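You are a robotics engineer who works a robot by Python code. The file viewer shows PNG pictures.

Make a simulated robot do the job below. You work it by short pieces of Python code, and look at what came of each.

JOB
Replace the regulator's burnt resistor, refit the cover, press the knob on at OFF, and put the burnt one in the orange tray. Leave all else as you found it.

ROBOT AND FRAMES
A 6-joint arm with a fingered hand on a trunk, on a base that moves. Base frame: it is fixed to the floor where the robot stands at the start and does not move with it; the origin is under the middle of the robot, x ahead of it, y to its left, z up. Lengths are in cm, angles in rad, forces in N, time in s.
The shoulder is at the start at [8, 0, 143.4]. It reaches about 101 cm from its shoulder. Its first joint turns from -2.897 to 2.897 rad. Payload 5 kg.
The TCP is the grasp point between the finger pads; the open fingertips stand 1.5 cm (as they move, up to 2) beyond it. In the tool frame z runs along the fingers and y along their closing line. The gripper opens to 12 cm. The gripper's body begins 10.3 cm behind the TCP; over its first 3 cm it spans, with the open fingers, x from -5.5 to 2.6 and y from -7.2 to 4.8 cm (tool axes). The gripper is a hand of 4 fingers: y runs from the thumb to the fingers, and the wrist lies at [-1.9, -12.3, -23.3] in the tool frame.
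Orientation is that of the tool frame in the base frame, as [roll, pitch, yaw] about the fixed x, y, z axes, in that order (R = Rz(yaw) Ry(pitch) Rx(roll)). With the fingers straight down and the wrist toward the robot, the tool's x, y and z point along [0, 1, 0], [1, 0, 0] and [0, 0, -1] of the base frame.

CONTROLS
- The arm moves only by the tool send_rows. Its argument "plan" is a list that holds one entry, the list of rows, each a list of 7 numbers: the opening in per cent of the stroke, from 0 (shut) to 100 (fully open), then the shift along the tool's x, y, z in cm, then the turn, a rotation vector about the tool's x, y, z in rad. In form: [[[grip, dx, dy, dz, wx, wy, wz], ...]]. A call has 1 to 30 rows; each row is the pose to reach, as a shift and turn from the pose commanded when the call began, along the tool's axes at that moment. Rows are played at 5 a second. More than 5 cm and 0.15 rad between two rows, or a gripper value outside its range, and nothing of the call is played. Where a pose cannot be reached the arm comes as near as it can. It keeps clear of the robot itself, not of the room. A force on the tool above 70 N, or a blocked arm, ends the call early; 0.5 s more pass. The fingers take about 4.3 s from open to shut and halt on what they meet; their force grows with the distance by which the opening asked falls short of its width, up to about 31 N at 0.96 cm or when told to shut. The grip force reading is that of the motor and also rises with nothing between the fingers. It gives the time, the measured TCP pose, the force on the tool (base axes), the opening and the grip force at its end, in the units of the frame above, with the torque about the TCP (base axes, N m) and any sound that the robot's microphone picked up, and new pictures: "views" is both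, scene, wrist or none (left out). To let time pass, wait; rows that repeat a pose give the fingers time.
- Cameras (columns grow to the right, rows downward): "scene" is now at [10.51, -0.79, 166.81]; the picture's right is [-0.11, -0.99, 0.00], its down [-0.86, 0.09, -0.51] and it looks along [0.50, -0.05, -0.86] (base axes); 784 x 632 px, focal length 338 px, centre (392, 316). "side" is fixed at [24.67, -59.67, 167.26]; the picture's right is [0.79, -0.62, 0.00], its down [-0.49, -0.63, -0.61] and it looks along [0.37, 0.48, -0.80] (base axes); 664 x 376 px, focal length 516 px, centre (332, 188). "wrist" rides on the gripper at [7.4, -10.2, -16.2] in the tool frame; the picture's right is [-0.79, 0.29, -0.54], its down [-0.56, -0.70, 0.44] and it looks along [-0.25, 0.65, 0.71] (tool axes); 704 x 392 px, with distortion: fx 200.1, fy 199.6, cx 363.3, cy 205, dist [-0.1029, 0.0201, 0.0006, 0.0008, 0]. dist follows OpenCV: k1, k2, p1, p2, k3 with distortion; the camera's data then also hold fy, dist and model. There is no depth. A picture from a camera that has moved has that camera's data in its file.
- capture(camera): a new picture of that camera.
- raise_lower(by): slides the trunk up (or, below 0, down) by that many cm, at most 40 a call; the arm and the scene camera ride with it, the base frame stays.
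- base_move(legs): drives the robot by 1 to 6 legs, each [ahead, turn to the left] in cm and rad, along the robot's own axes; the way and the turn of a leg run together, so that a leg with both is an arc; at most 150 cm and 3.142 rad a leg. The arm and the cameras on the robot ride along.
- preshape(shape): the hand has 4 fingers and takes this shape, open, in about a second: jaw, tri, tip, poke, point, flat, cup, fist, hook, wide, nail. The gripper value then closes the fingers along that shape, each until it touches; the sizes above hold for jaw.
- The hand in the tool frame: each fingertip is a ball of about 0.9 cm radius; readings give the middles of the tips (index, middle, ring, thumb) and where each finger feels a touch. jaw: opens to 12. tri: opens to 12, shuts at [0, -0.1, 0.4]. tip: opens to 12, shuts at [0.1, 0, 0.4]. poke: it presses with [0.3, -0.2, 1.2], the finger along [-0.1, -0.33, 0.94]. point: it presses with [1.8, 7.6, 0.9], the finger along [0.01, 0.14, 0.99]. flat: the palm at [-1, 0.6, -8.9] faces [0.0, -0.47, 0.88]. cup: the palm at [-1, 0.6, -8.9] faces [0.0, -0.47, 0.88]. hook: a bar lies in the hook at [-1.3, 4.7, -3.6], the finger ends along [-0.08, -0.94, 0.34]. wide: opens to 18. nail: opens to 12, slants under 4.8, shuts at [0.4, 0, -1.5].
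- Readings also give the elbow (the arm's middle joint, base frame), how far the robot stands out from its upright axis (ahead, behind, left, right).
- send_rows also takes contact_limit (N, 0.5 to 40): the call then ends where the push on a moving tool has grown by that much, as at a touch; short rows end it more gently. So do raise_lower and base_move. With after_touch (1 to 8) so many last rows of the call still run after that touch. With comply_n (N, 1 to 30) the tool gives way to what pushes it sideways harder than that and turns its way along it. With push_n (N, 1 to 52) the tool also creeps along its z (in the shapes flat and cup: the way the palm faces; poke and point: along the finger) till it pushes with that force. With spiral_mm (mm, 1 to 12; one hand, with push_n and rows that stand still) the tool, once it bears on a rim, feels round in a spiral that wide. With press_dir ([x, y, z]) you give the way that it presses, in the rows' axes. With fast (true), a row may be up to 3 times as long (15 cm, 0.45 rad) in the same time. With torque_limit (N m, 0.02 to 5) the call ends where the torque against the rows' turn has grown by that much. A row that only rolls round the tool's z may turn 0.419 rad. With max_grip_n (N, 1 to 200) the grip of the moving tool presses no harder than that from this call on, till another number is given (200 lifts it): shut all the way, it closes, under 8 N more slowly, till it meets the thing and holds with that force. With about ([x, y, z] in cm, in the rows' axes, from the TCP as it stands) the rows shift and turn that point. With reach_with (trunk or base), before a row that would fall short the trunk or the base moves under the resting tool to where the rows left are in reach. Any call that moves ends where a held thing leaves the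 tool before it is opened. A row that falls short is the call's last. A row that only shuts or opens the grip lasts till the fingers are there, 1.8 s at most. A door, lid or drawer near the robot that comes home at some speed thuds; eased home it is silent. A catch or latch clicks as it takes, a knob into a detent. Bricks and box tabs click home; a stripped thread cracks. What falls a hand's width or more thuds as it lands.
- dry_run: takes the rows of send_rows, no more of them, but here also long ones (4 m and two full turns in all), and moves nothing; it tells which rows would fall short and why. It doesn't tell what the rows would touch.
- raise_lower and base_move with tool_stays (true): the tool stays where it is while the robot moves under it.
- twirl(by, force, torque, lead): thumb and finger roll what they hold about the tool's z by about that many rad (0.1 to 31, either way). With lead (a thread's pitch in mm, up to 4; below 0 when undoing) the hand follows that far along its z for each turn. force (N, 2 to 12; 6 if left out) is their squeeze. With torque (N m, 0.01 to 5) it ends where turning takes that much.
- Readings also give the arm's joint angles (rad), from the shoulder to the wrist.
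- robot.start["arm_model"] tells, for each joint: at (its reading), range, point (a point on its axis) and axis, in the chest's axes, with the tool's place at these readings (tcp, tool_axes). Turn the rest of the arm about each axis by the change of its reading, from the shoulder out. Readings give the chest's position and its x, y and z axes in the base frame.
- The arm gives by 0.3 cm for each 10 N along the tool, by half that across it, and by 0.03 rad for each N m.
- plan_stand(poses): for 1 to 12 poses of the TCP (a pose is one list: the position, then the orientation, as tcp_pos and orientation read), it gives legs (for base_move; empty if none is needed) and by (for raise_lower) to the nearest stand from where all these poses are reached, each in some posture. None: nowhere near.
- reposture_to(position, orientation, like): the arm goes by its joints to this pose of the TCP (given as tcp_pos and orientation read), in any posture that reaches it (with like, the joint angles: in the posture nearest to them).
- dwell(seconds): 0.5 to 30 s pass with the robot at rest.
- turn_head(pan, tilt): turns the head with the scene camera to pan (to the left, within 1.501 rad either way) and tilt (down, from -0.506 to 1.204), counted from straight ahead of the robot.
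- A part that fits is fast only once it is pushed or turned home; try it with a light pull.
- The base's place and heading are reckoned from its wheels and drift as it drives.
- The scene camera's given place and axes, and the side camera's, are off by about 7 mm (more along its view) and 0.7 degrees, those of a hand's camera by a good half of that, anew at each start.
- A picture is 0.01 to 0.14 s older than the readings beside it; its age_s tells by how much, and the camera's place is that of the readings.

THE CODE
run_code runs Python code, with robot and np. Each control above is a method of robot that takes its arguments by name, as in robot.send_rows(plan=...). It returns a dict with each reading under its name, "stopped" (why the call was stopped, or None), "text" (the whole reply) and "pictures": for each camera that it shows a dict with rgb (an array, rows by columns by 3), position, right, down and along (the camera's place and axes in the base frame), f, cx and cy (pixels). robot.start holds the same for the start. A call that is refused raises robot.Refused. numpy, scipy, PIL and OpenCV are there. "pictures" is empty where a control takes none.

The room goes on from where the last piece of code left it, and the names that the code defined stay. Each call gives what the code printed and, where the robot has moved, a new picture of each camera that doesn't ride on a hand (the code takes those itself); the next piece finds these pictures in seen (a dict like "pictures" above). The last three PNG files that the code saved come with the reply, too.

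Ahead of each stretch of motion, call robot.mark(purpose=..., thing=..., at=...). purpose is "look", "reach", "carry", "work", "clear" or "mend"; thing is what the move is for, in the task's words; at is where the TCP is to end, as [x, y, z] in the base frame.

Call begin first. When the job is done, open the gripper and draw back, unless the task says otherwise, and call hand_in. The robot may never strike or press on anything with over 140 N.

Request:
begin()

```text
The code runs in /workdir/runs/start0.
time: 0.0
tcp_pos: [34.35, 26.91, 94.79]
orientation: [-3.14, 0.001, 1.57]
ft_force: [0.0, -0.3, 0.7]
wrist_torque: [-0.03, 0.04, 0.02]
gripper_width: 11.96
finger_force: 0.1
shape: jaw
fingertips: [[0.85, 6.76, 0.37], [-1.43, 6.91, 0.52], [-3.6, 6.93, -0.02], [-0.04, -6.91, 0.18]]
joint angles: [-1.059, -0.136, 0.0, 2.297, -0.565, -1.773, 0.833]
elbow: [7.2, -1.1, 102.38]
trunk travel left (down, up): [-71.3, 12.7]
robot x, y, heading: [-0.41, -0.16, 0.001]
stands out: [43.5, 29.6, 36.1, 33.8]
chest position: [-0.05, -0.0, 143.32]
chest axes: [[1.0, 0.0, 0.0], [0.0, 1.0, -0.0001], [0.0, 0.0001, 1.0]]
head pan, tilt: [-0.106, 1.038]
at 0 s; pictures: scene, side
```

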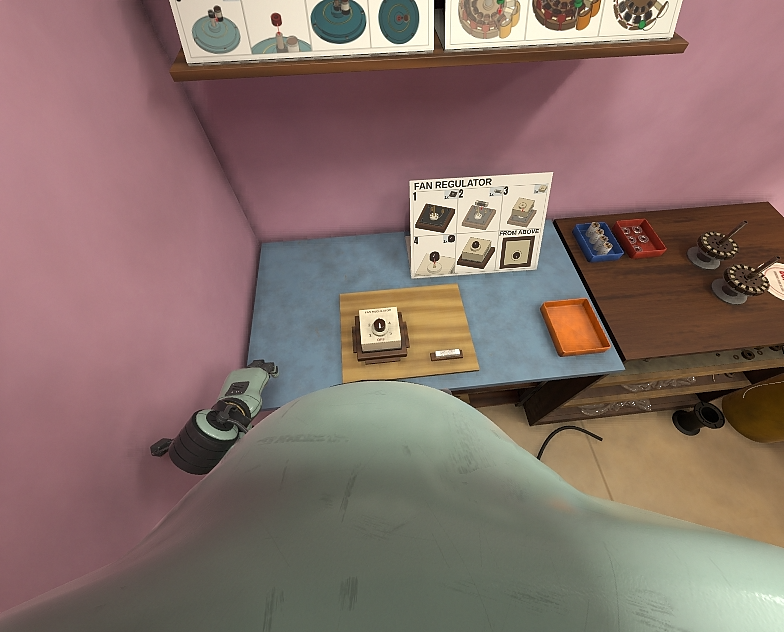

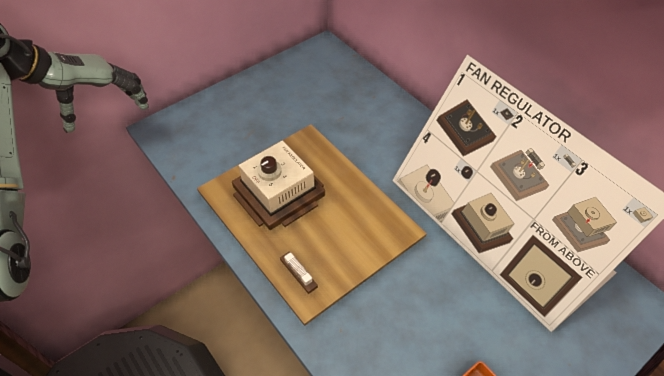

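```python
from PIL import Image
import cv2
S=robot.start
print(S.keys())
print(S['arm_model'])
for k,p in S['pictures'].items():
    print(k,{a:b for a,b in p.items() if a!='rgb'})
def crop(p,box,s,name):
    im=Image.fromarray(p['rgb']).crop(box)
    im=im.resize((im.width*s,im.height*s),Image.LANCZOS); im.save(name)
sc=S['pictures']['scene']; sd=S['pictures']['side']
crop(sc,(400,165,560,285),7,'a.png')
crop(sd,(385,45,664,340),4,'b.png')
crop(sd,(190,115,350,310),6,'c.png')
```

```text
dict_keys(['stopped', 'text', 'time', 'tcp_pos', 'orientation', 'ft_force', 'wrist_torque', 'gripper_width', 'finger_force', 'shape', 'fingertips', 'joint angles', 'elbow', 'trunk travel left (down, up)', 'robot x, y, heading', 'stands out', 'chest position', 'chest axes', 'head pan, tilt', 'pictures', 'arm_model'])
{'at': [-1.05976, -0.13544, 0.0, 2.29738, -0.56531, -1.77308, 0.832], 'range': [[-2.86234, 2.86234], [-1.15192, 2.16421], [0.0, 0.0], [0.03491, 2.56563], [-2.86234, 2.86234], [-2.00713, 2.00713], [-3.00197, 3.00197]], 'point': [[8.0, -0.01, 10.51], [8.0, -0.01, 0.01], [7.19, -1.44, -12.09], [7.19, -1.45, -40.85], [12.66, 8.31, -38.01], [22.04, 25.04, -25.12], [26.25, 25.04, -30.71]], 'axis': [[0.0, 0.0001, -1.0], [0.8723, -0.489, 0.0], [0.0, 0.0, 0.0], [0.8723, -0.489, 0.0], [0.406, 0.7242, 0.5575], [0.5905, -0.6734, 0.4447], [0.6017, 0.0001, -0.7987]], 'slides': [False, False, False, False, False, False, False], 'tcp': [34.33, 26.99, -48.42], 'tool_axes': [[-0.0001, 1.0, 0.0001], [1.0, 0.0001, -0.0002], [-0.0002, 0.0001, -1.0]]}
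scene {'position': array([ 10.51,  -0.79, 166.81]), 'right': array([-1.068e-01, -9.943e-01,  1.000e-04]), 'down': array([-0.857,  0.092, -0.507]), 'along': array([ 0.5041, -0.0542, -0.8619]), 'f': 337.9, 'cx': 392.0, 'cy': 316.0, 'age_s': 0.12}
wrist {'position': array([ 24.25,  34.32, 111.23]), 'right': array([ 0.2877, -0.7896,  0.542 ]), 'down': array([-0.7012, -0.5591, -0.4423]), 'along': array([ 0.6523, -0.2529, -0.7145]), 'f': 200.1, 'cx': 363.3, 'cy': 205.0, 'fy': 199.6, 'dist': array([-0.1029,  0.0201,  0.0006,  0.0008,  0.    ]), 'model': 'radial', 'age_s': 0.113}
side {'position': array([ 24.67, -59.67, 167.26]), 'right': array([ 0.7884, -0.6152,  0.    ]), 'down': array([-0.489 , -0.6268, -0.6066]), 'along': array([ 0.3732,  0.4783, -0.795 ]), 'f': 516.5, 'cx': 332.0, 'cy': 188.0, 'age_s': 0.102}
at 0 s; pictures: a.png, b.png, c.png
```

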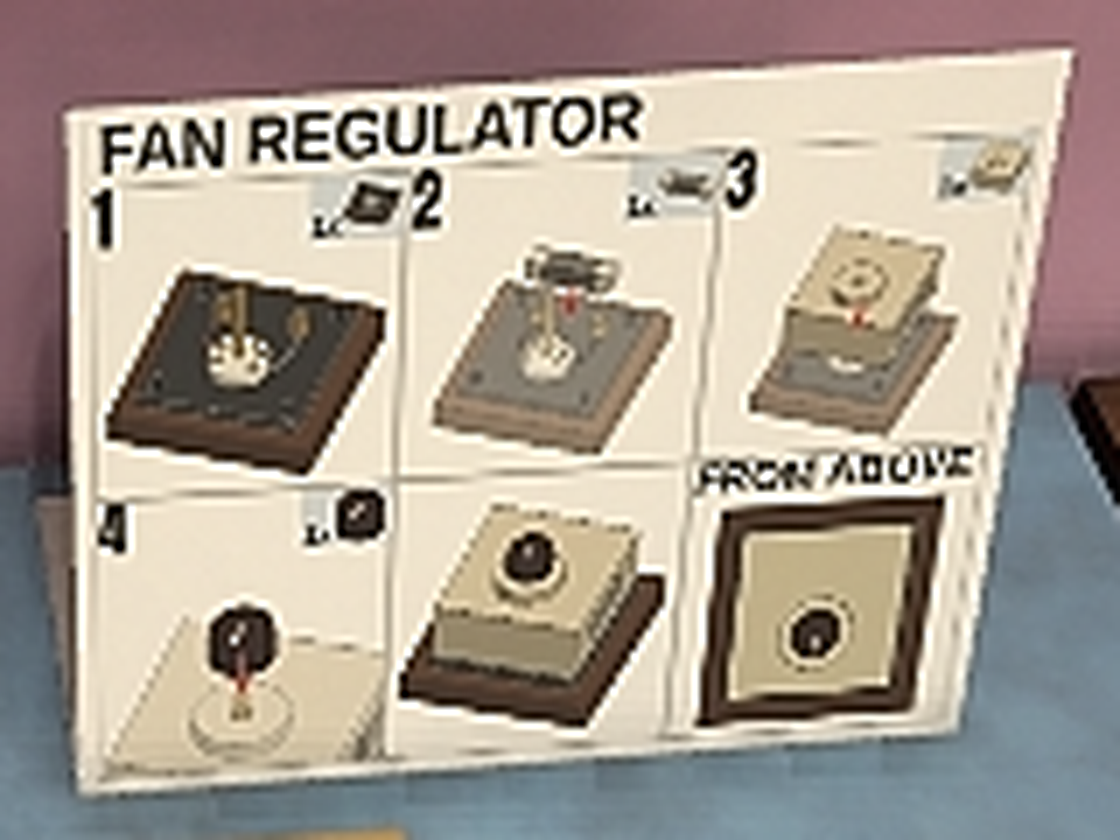

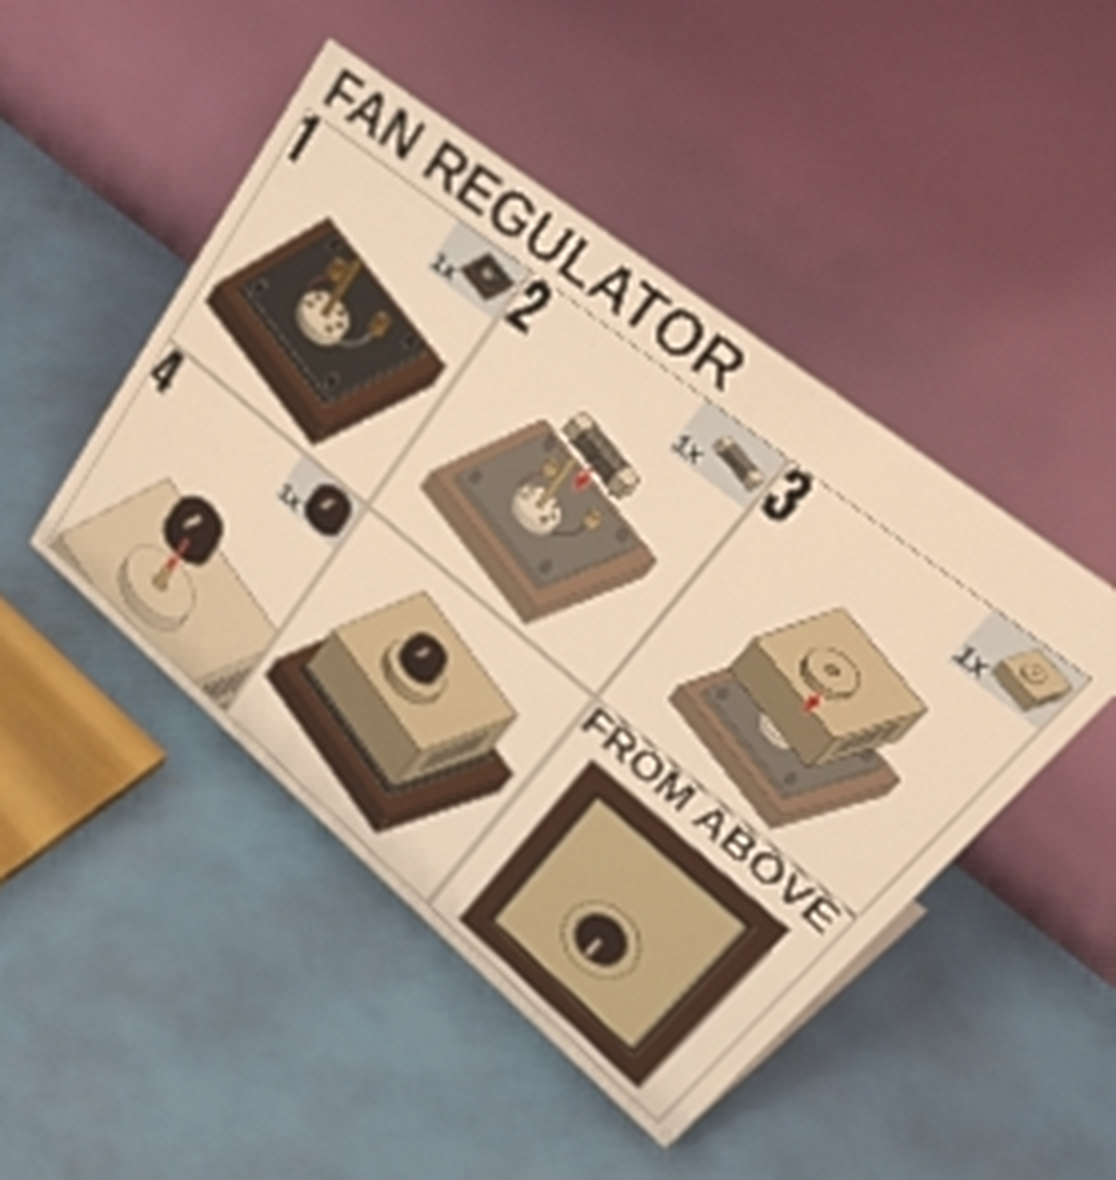

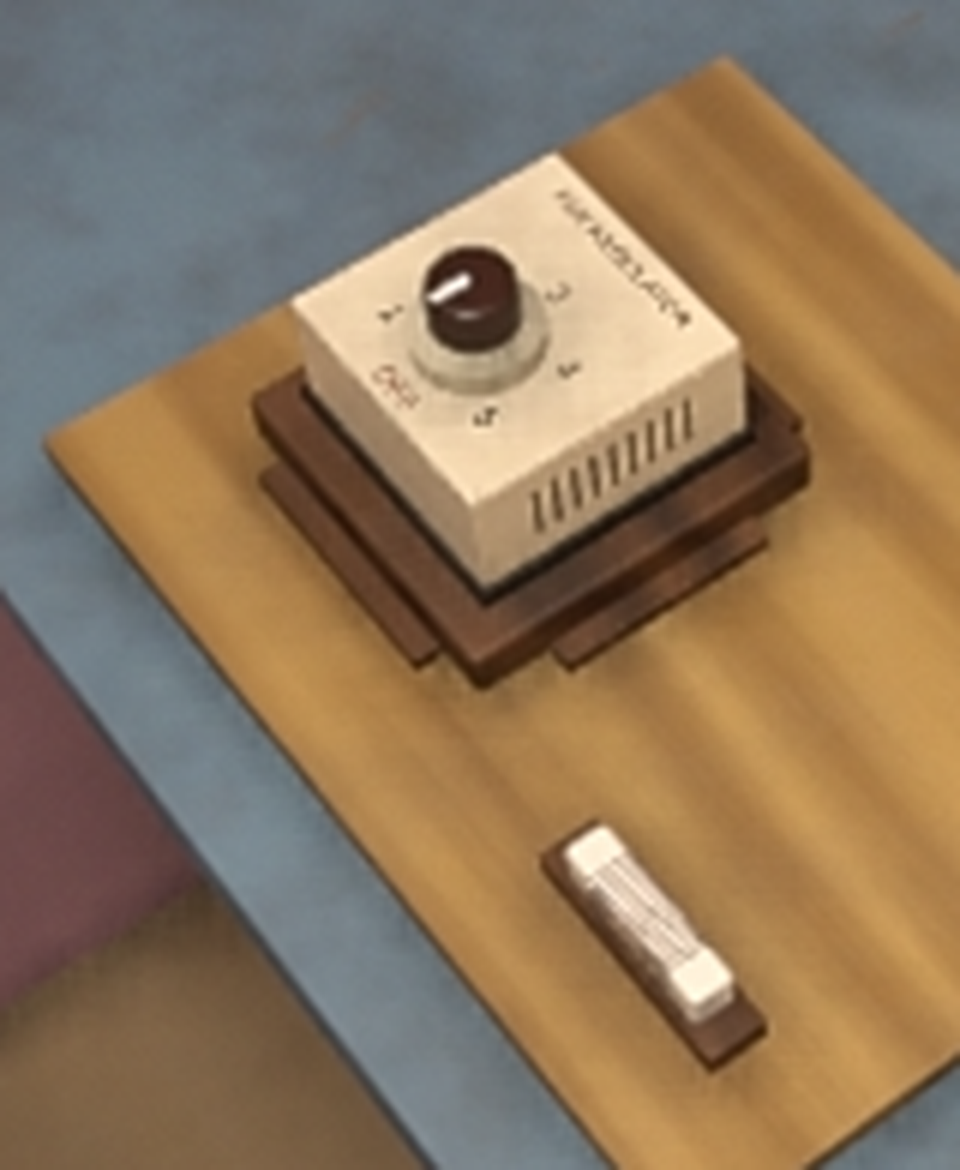

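```python
def avgcap(cam,n=8):
    ps=[robot.capture(camera=cam)['pictures'][cam] for i in range(n)]
    p=dict(ps[-1]); p['rgb']=np.clip(np.mean([q['rgb'].astype(float) for q in ps],0)+.5,0,255).astype(np.uint8)
    return p
r=robot.capture(camera='scene'); print(r['text'])
sc0=avgcap('scene',4); sd0=avgcap('side',4)
crop(sc0,(335,280,485,390),8,'a.png')
crop(sc0,(530,285,630,365),8,'b.png')
crop(S['pictures']['wrist'],(0,0,704,392),2,'c.png')
print(robot.capture(camera='scene')['text'])
```

```text
taken
taken
at 0 s; pictures: a.png, b.png, c.png
```

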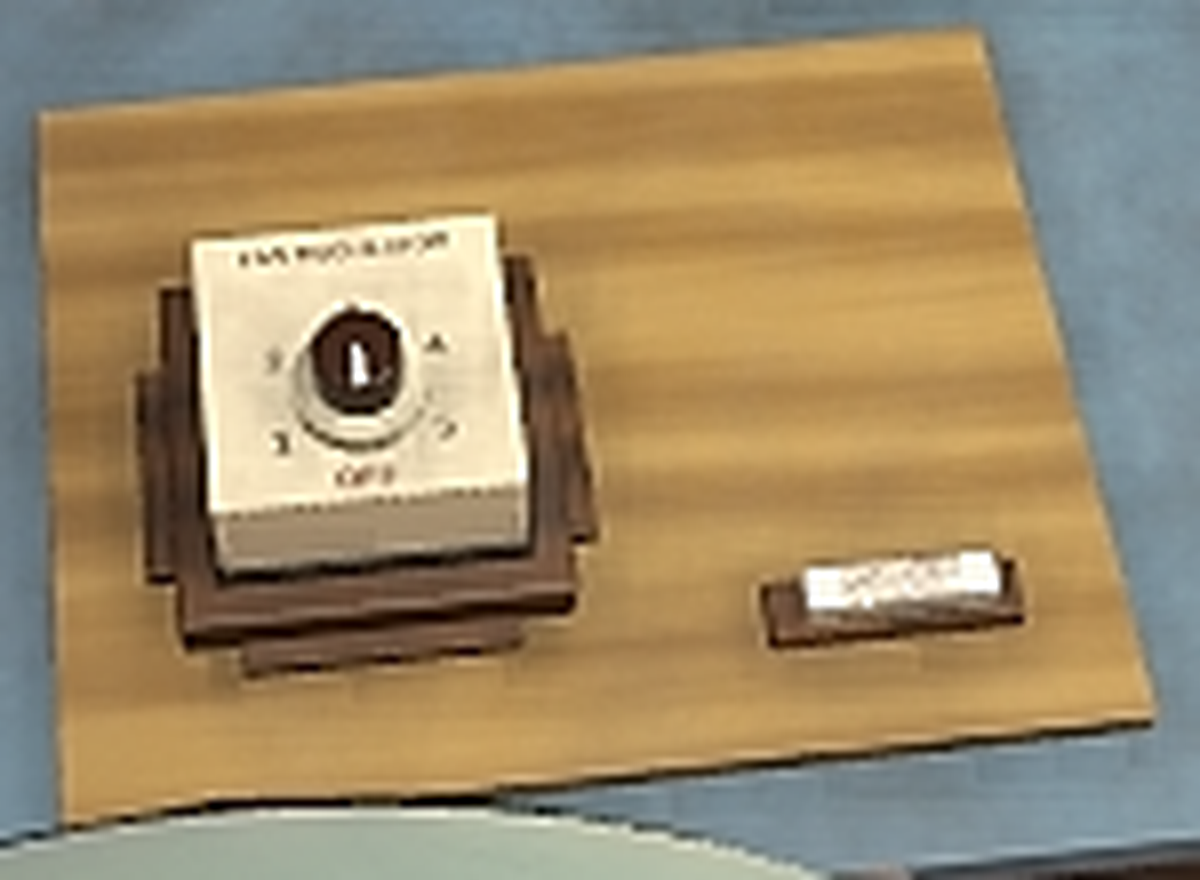

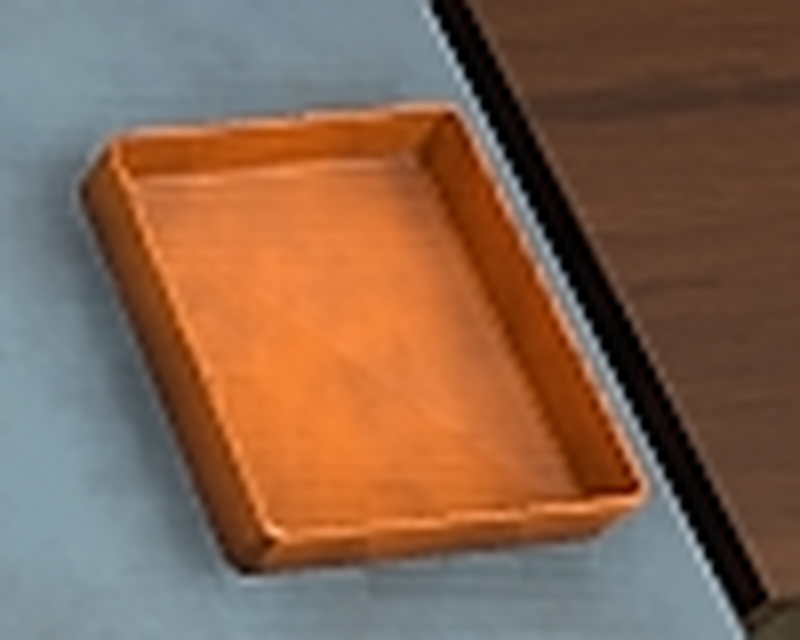

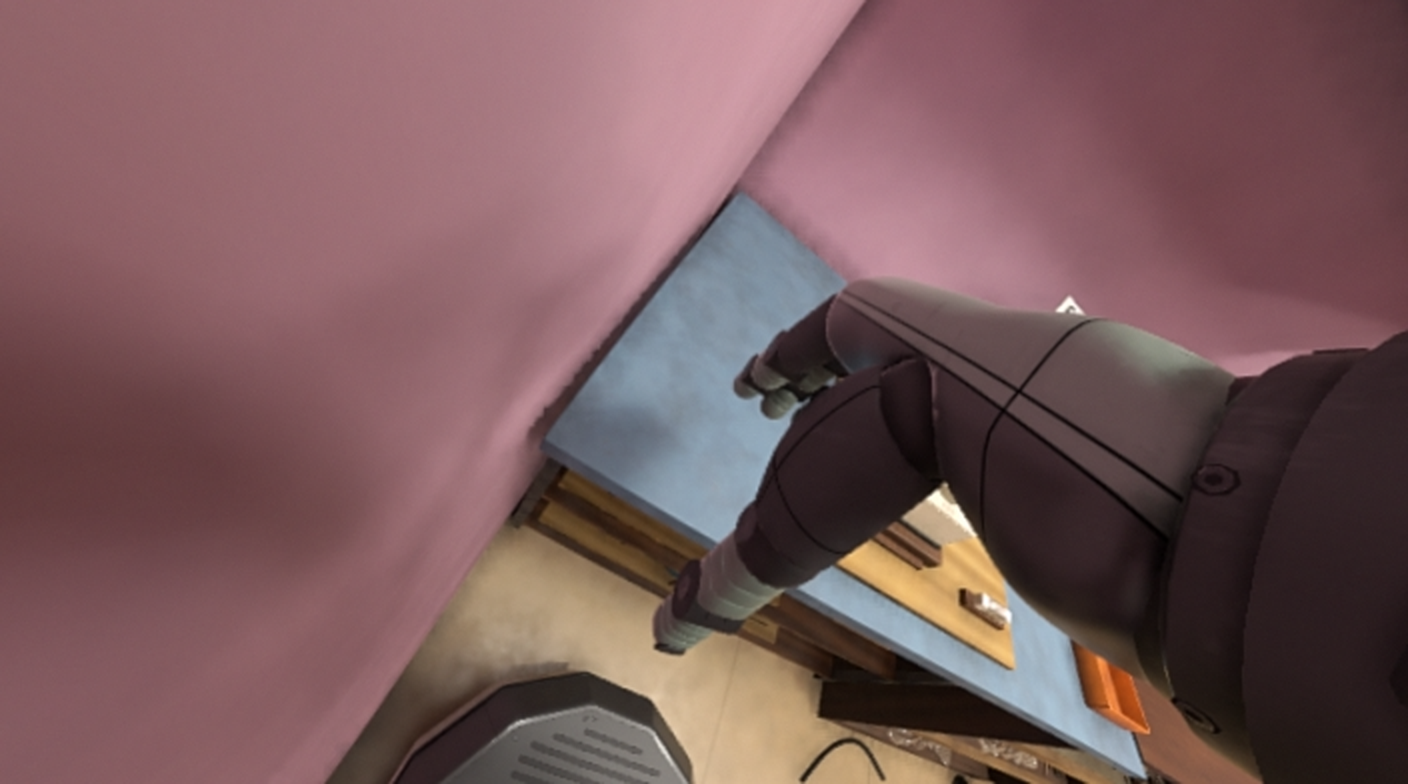

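```python
from scipy.spatial.transform import Rotation as Rot
from scipy.optimize import least_squares
def ray(p,uv):
    if 'dist' in p:
        K=np.array([[p['f'],0,p['cx']],[0,p['fy'],p['cy']],[0,0,1]])
        xy=cv2.undistortPointsIter(np.array([[uv]],float),K,np.array(p['dist']),None,None,(3,100,1e-9))[0,0]
    else: xy=[(uv[0]-p['cx'])/p['f'],(uv[1]-p['cy'])/p['f']]
    d=xy[0]*np.array(p['right'])+xy[1]*np.array(p['down'])+np.array(p['along'])
    return np.array(p['position']),d/np.linalg.norm(d)
def proj(p,X):
    X=np.atleast_2d(np.array(X,float))-p['position']
    z=X@p['along']; x=X@p['right']/z; y=X@p['down']/z
    if 'dist' in p:
        k1,k2,p1,p2,k3=p['dist']; r2=x*x+y*y; f=1+k1*r2+k2*r2**2+k3*r2**3
        x,y=x*f+2*p1*x*y+p2*(r2+2*x*x), y*f+p1*(r2+2*y*y)+2*p2*x*y
    return np.squeeze(np.c_[p['f']*x+p['cx'],p.get('fy',p['f'])*y+p['cy']])
def tri(*obs):
    A=np.zeros((3,3));b=np.zeros(3);rs=[]
    for p,uv in obs:
        o,d=ray(p,uv);M=np.eye(3)-np.outer(d,d);A+=M;b+=M@o;rs.append((o,M))
    X=np.linalg.solve(A,b)
    return X,[round(float(np.linalg.norm(M@(X-o))),2) for o,M in rs]
def onz(p,uv,z):
    o,d=ray(p,uv);return o+d*(z-o[2])/d[2]
np.set_printoptions(precision=2,suppress=True,linewidth=150)
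A=lambda x,y:(335+x/8,280+y/8)
B=lambda x,y:(190+x/6,115+y/6)
pts={'bFL':(A(40,113),B(724,57)),'bFR':(A(981,28),(426.3,234.7)),'bNR':(A(1153,716),(305,323)),
'cFL':(A(191,241),B(555,153)),'cFR':(A(494,214),B(741,342)),'cNR':(A(526,484),B(476,502)),'cNL':(A(211,514),B(292,300)),
'cNRb':(A(528,545),B(485,590)),
'knobmark_in':(A(356,345),B(467,281)),'knobmark_out':(A(361,385),B(428,300)),
'pNR':(A(577,590),B(478,660)),'pNL':(A(181,625),B(252,398)),
'resFL':(A(803,568),B(600,823)),'resNR':(A(1000,590),B(698,1003)),'resFR':(A(992,551),B(733,978)),
'tabFL':((261,242),(327,30))}
for k,(a,b) in pts.items(): print(k,*tri((sc0,a),(sd0,b)))
```

```text
bFL [71.33  9.05 81.17] [1.1, 1.1]
bFR [ 72.23 -28.2   79.8 ] [0.98, 0.98]
bNR [ 42.72 -28.06  79.74] [0.69, 0.69]
cFL [60.22  3.22 88.43] [0.92, 0.92]
cFR [60.34 -7.22 88.21] [0.93, 0.93]
cNR [50.01 -7.08 87.99] [0.89, 0.89]
cNL [49.69  3.16 88.54] [0.84, 0.84]
cNRb [49.79 -7.24 83.59] [0.82, 0.82]
knobmark_in [53.61 -1.99 91.56] [0.75, 0.75]
knobmark_out [52.1  -2.01 91.7 ] [0.78, 0.78]
pNR [48.38 -8.77 82.62] [0.82, 0.82]
pNL [48.18  4.65 83.17] [0.72, 0.72]
resFL [ 47.95 -16.45  83.24] [0.69, 0.69]
resNR [ 46.77 -23.07  82.65] [0.77, 0.77]
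resFR [ 48.13 -23.08  82.75] [0.71, 0.71]
tabFL [96.5  35.51 80.45] [1.2, 1.2]
at 0 s; pictures: none, as the robot has not moved
```

```python
from PIL import ImageDraw
def Rof(r): return Rot.from_euler('xyz',r['orientation']).as_matrix()
def tips(r): return np.array(r['tcp_pos'])+np.array(r['fingertips'])@Rof(r).T
def show(p,box,s,name,pts=None,balls=None,lines=None,gamma=1):
    rgb=p['rgb'] if gamma==1 else (255*(p['rgb']/255.)**gamma).astype(np.uint8)
    im=Image.fromarray(rgb).crop(box); im=im.resize((im.width*s,im.height*s),Image.BICUBIC); d=ImageDraw.Draw(im)
    T=lambda uv:((uv[0]-box[0])*s,(uv[1]-box[1])*s)
    if pts is not None:
        for X in pts:
            u,v=T(proj(p,X)); d.line([u-5,v,u+5,v],fill=(0,255,0)); d.line([u,v-5,u,v+5],fill=(0,255,0))
    if balls is not None:
        for X in balls:
            n=X-p['position'];n/=np.linalg.norm(n);a=np.cross(n,[0,0,1]);a/=np.linalg.norm(a);b=np.cross(n,a)
            c=[T(proj(p,X+.9*(a*np.cos(t)+b*np.sin(t)))) for t in np.linspace(0,2*np.pi,30)]
            d.line(c,fill=(255,255,0))
    if lines is not None:
        for L in lines: d.line([T(q) for q in proj(p,L)],fill=(0,255,255))
    if name: im.save(name)
    return im
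wr0=S['pictures']['wrist']
print(tips(S))
show(sd0,(30,40,170,150),8,'a.png',balls=tips(S))
show(sc0,(200,340,300,440),9,'b.png',balls=tips(S))
show(wr0,(300,140,600,380),4,'c.png',balls=tips(S),gamma=.7)
```

```text
[[41.11 27.75 94.41]
 [41.26 25.47 94.26]
 [41.28 23.3  94.8 ]
 [27.44 26.88 94.62]]
at 0 s; pictures: a.png, b.png, c.png
```

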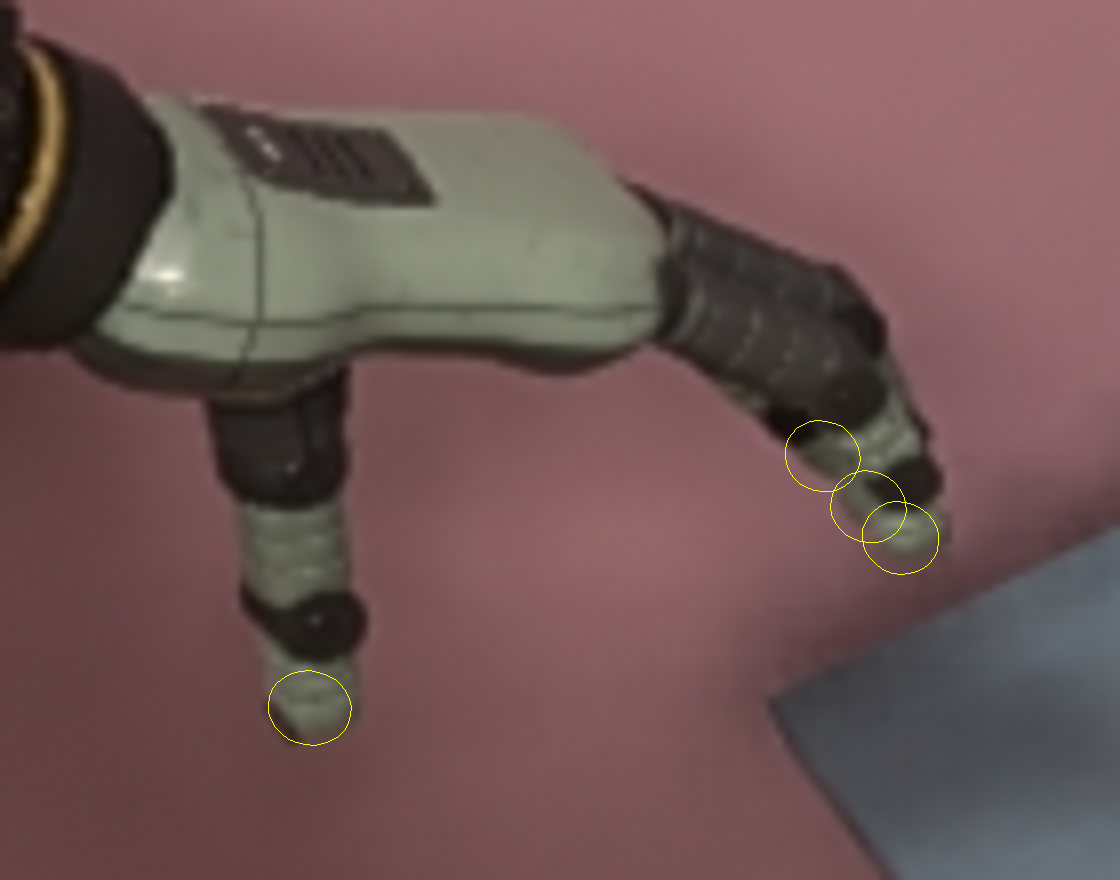

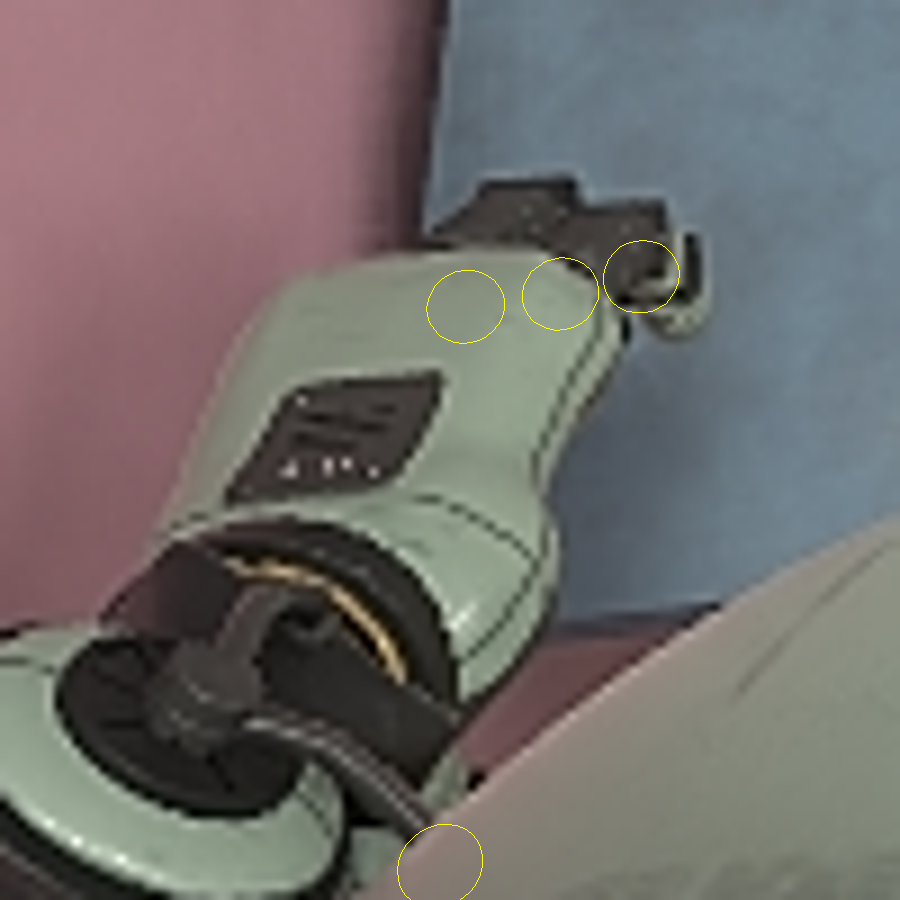

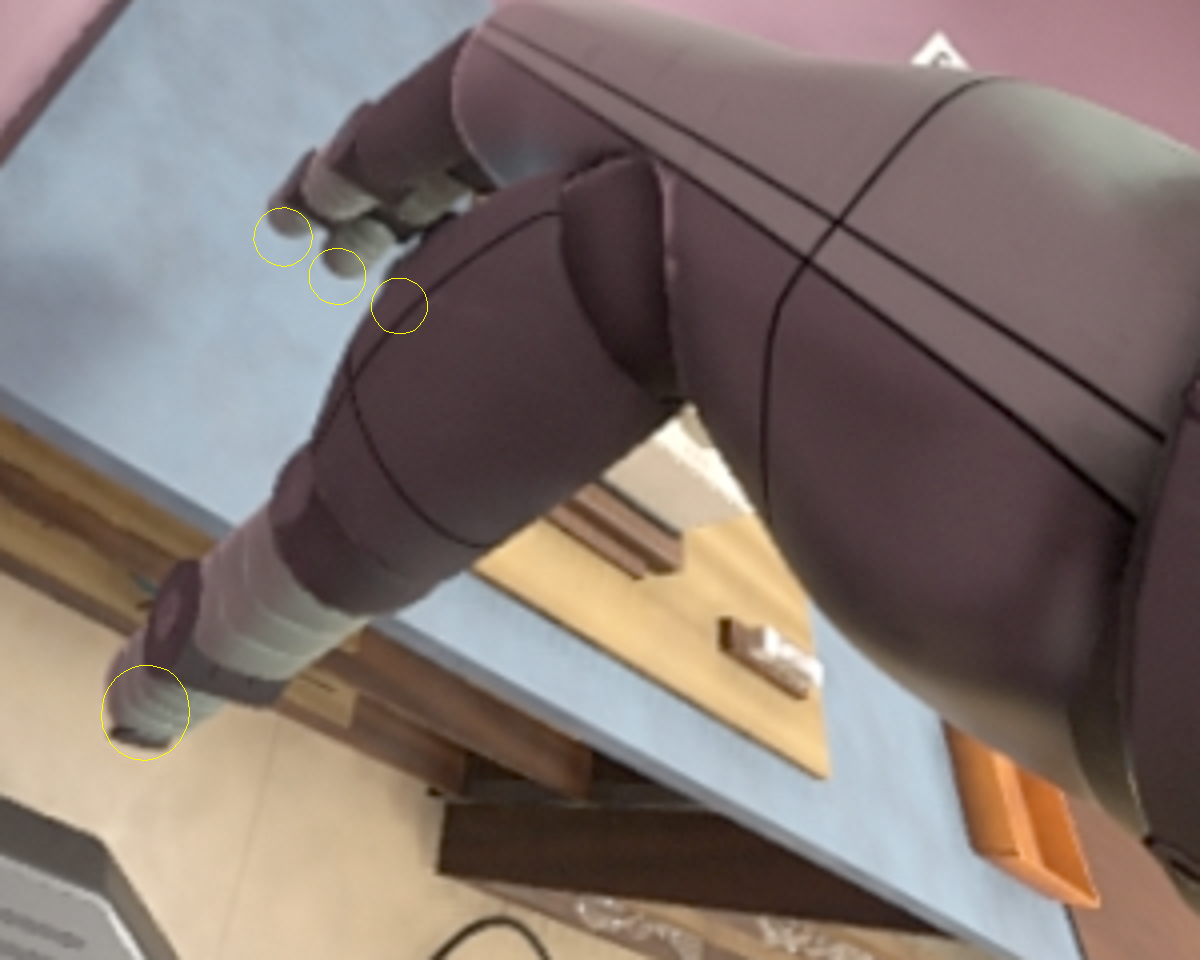

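```python
def corr(p,c):
    q=dict(p); M=np.c_[p['right'],p['down'],p['along']]
    U,_,Vt=np.linalg.svd(M); M=U@Vt
    q['position']=p['position']+M@c[3:6]; M2=M@Rot.from_rotvec(c[:3]).as_matrix()
    q['right'],q['down'],q['along']=M2.T; return q
W=lambda x,y:(300+x/4,140+y/4)
def rect(cx,cy,a,lx,ly,z,pre):
    u=np.array([np.cos(a),np.sin(a),0]);v=np.array([-np.sin(a),np.cos(a),0]);c=np.array([cx,cy,z])
    return {pre+'FL':c+u*lx/2+v*ly/2,pre+'FR':c+u*lx/2-v*ly/2,pre+'NR':c-u*lx/2-v*ly/2,pre+'NL':c-u*lx/2+v*ly/2}
P0=dict(bx=57,by=-9.5,ba=0,blx=29,bly=37,bz=80.5,cx=55,cy=-2,ca=0,clx=10.3,cly=10.3,cz=88.3,czb=83.6,pl=13.4,pz=82.8,tx=68,ty=-15,ta=0,tlx=57,tly=100,tz=80,kx=53.6,ky=-2,kz=91.6)
def model(P):
    D={}
    D.update(rect(P['bx'],P['by'],P['ba'],P['blx'],P['bly'],P['bz'],'b'))
    D.update(rect(P['cx'],P['cy'],P['ca'],P['clx'],P['cly'],P['cz'],'c'))
    D.update(rect(P['cx'],P['cy'],P['ca'],P['clx'],P['cly'],P['czb'],'d'))
    D.update(rect(P['cx'],P['cy'],P['ca'],P['pl'],P['pl'],P['pz'],'p'))
    D.update(rect(P['tx'],P['ty'],P['ta'],P['tlx'],P['tly'],P['tz'],'t'))
    D['k']=np.array([P['kx'],P['ky'],P['kz']])
    return D
T0=tips(S)
OBS=[]
def ob(p,cam,L,sig=.5):
    for k,uv in L: OBS.append((p,cam,k,np.array(uv,float),sig))
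ob(sc0,'scene',[('bFL',A(40,113)),('bFR',A(981,28)),('bNR',A(1153,716)),('cFL',A(191,241)),('cFR',A(494,214)),('cNR',A(526,484)),('cNL',A(211,514)),('dNR',A(528,545)),('dNL',A(221,570)),('pNR',A(577,590)),('pNL',A(181,625)),('pFL',A(161,288)),('pFR',A(530,256)),('k',A(356,349))])
ob(sc0,'scene',[('tFL',(261,242)),('tNR',(624.5,369.5)),('tFR',(551,218))],1.2)
ob(sd0,'side',[('bFL',B(724,57)),('bNL',B(45,440)),('bFR',(426.3,234.7)),('bNR',(305,323)),('cFL',B(555,153)),('cFR',B(741,342)),('cNR',B(476,502)),('cNL',B(292,300)),('dNR',B(485,590)),('dFR',B(747,428)),('dNL',B(308,385)),('pNR',B(478,660)),('pNL',B(252,398)),('k',B(470,281)),('tFL',(327,30)),('tNL',(126.25,127.75))])
ob(wr0,'wrist',[('bNL',W(472,568)),('bNR',W(829,778)),('tNL',(271.5,220.5)),('tFL',(370,96)),('dNR',W(680,535))],.7)
ob(sd0,'side',[(T0[3],(30+313/8,40+700/8)),(T0[2],(30+905/8,40+525/8))],1)
ob(sc0,'scene',[(T0[2],(200+672/9,340+305/9))],1.2)
ob(wr0,'wrist',[(T0[0],W(290,216)),(T0[1],W(344,256)),(T0[3],W(148,700))],1.5)
CN=['scene','side','wrist']
def solve():
    global C,P
    ks=list(P0)
    def f(x):
        Cc={n:x[6*i:6*i+6] for i,n in enumerate(CN)}; Pp=dict(zip(ks,x[18:])); D=model(Pp); res=[]; cache={}
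        for p,cam,k,uv,sig in OBS:
            if id(p) not in cache: cache[id(p)]=corr(p,Cc[cam])
            res+=list((proj(cache[id(p)],D[k] if isinstance(k,str) else k)-uv)/sig)
        for n in CN:
            s=.55 if n=='wrist' else 1
            res+=list(Cc[n][:3]/(.009*s))+list(Cc[n][3:]/(np.array([.5,.5,.9])*s))
        res+=list((x[18:]-np.array([P0[k] for k in ks]))/20)
        return np.array(res)
    s=least_squares(f,np.r_[np.zeros(18),[P0[k] for k in ks]],loss='soft_l1')
    sd=np.sqrt(np.diag(np.linalg.inv(s.jac.T@s.jac)))
    C={n:s.x[6*i:6*i+6] for i,n in enumerate(CN)}; P=dict(zip(ks,s.x[18:]))
    for n in CN: print(n,np.degrees(C[n][:3]),C[n][3:])
    print({k:(round(float(v),3),round(float(e),2)) for (k,v),e in zip(P.items(),sd[18:])})
    rr=f(s.x)
    for i,o in enumerate(OBS):
        if np.abs(rr[2*i:2*i+2]).max()>1.5: print(o[1],o[2],rr[2*i:2*i+2]*o[4])
solve()
```

```text
scene [ 0.27 -0.13 -0.26] [ 0.   -0.82 -1.42]
side [-0.19 -0.11  0.16] [-0.4  -0.02  1.09]
wrist [-0.14  0.08 -0.09] [-0.16  0.39  0.24]
{'bx': (56.947, 0.31), 'by': (-9.556, 0.35), 'ba': (0.007, 0.0), 'blx': (29.112, 0.34), 'bly': (37.077, 0.4), 'bz': (81.641, 0.37), 'cx': (55.11, 0.27), 'cy': (-2.022, 0.27), 'ca': (0.004, 0.01), 'clx': (10.437, 0.13), 'cly': (10.484, 0.13), 'cz': (88.93, 0.27), 'czb': (84.369, 0.29), 'pl': (13.521, 0.16), 'pz': (83.471, 0.31), 'tx': (68.268, 0.47), 'ty': (-16.18, 0.5), 'ta': (0.007, 0.0), 'tlx': (59.136, 0.6), 'tly': (105.38, 1.09), 'tz': (79.684, 0.32), 'kx': (53.74, 0.28), 'ky': (-1.998, 0.29), 'kz': (91.938, 0.33)}
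side bFR [-0.15 -1.28]
wrist bNL [-7.89 -5.79]
at 0 s; pictures: none, as the robot has not moved
```

```python
OBS[:]=[o for o in OBS if not(o[1]=='wrist' and isinstance(o[2],str) and o[2]=='bNL')]
solve()
def loops(D,pre): return [np.array([D[q+k] for k in ['FL','FR','NR','NL','FL']]) for q in pre]
D=model(P)
show(corr(sc0,C['scene']),(235,205,635,425),4,'a.png',lines=loops(D,'bcpt'))
show(corr(sd0,C['side']),(110,20,460,376),4,'b.png',lines=loops(D,'bcpt'))
show(corr(wr0,C['wrist']),(250,80,620,392),4,'c.png',lines=loops(D,'bcp'),pts=[D['tNL'],D['tFL'],D['tNR']])
```

```text
scene [ 0.26 -0.21 -0.15] [ 0.03 -0.79 -1.51]
side [-0.2  -0.05  0.21] [-0.38  0.02  0.74]
wrist [-0.01 -0.12  0.1 ] [-0.08  0.51  0.39]
{'bx': (57.223, 0.29), 'by': (-9.353, 0.31), 'ba': (0.003, 0.0), 'blx': (29.331, 0.3), 'bly': (37.533, 0.36), 'bz': (81.021, 0.34), 'cx': (55.263, 0.24), 'cy': (-1.908, 0.25), 'ca': (0.002, 0.01), 'clx': (10.513, 0.13), 'cly': (10.555, 0.12), 'cz': (88.631, 0.26), 'czb': (84.06, 0.27), 'pl': (13.595, 0.14), 'pz': (83.132, 0.29), 'tx': (68.344, 0.43), 'ty': (-16.127, 0.46), 'ta': (0.006, 0.0), 'tlx': (59.318, 0.54), 'tly': (105.27, 0.99), 'tz': (79.626, 0.31), 'kx': (53.886, 0.26), 'ky': (-1.884, 0.27), 'kz': (91.662, 0.32)}
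at 0 s; pictures: a.png, b.png, c.png
```

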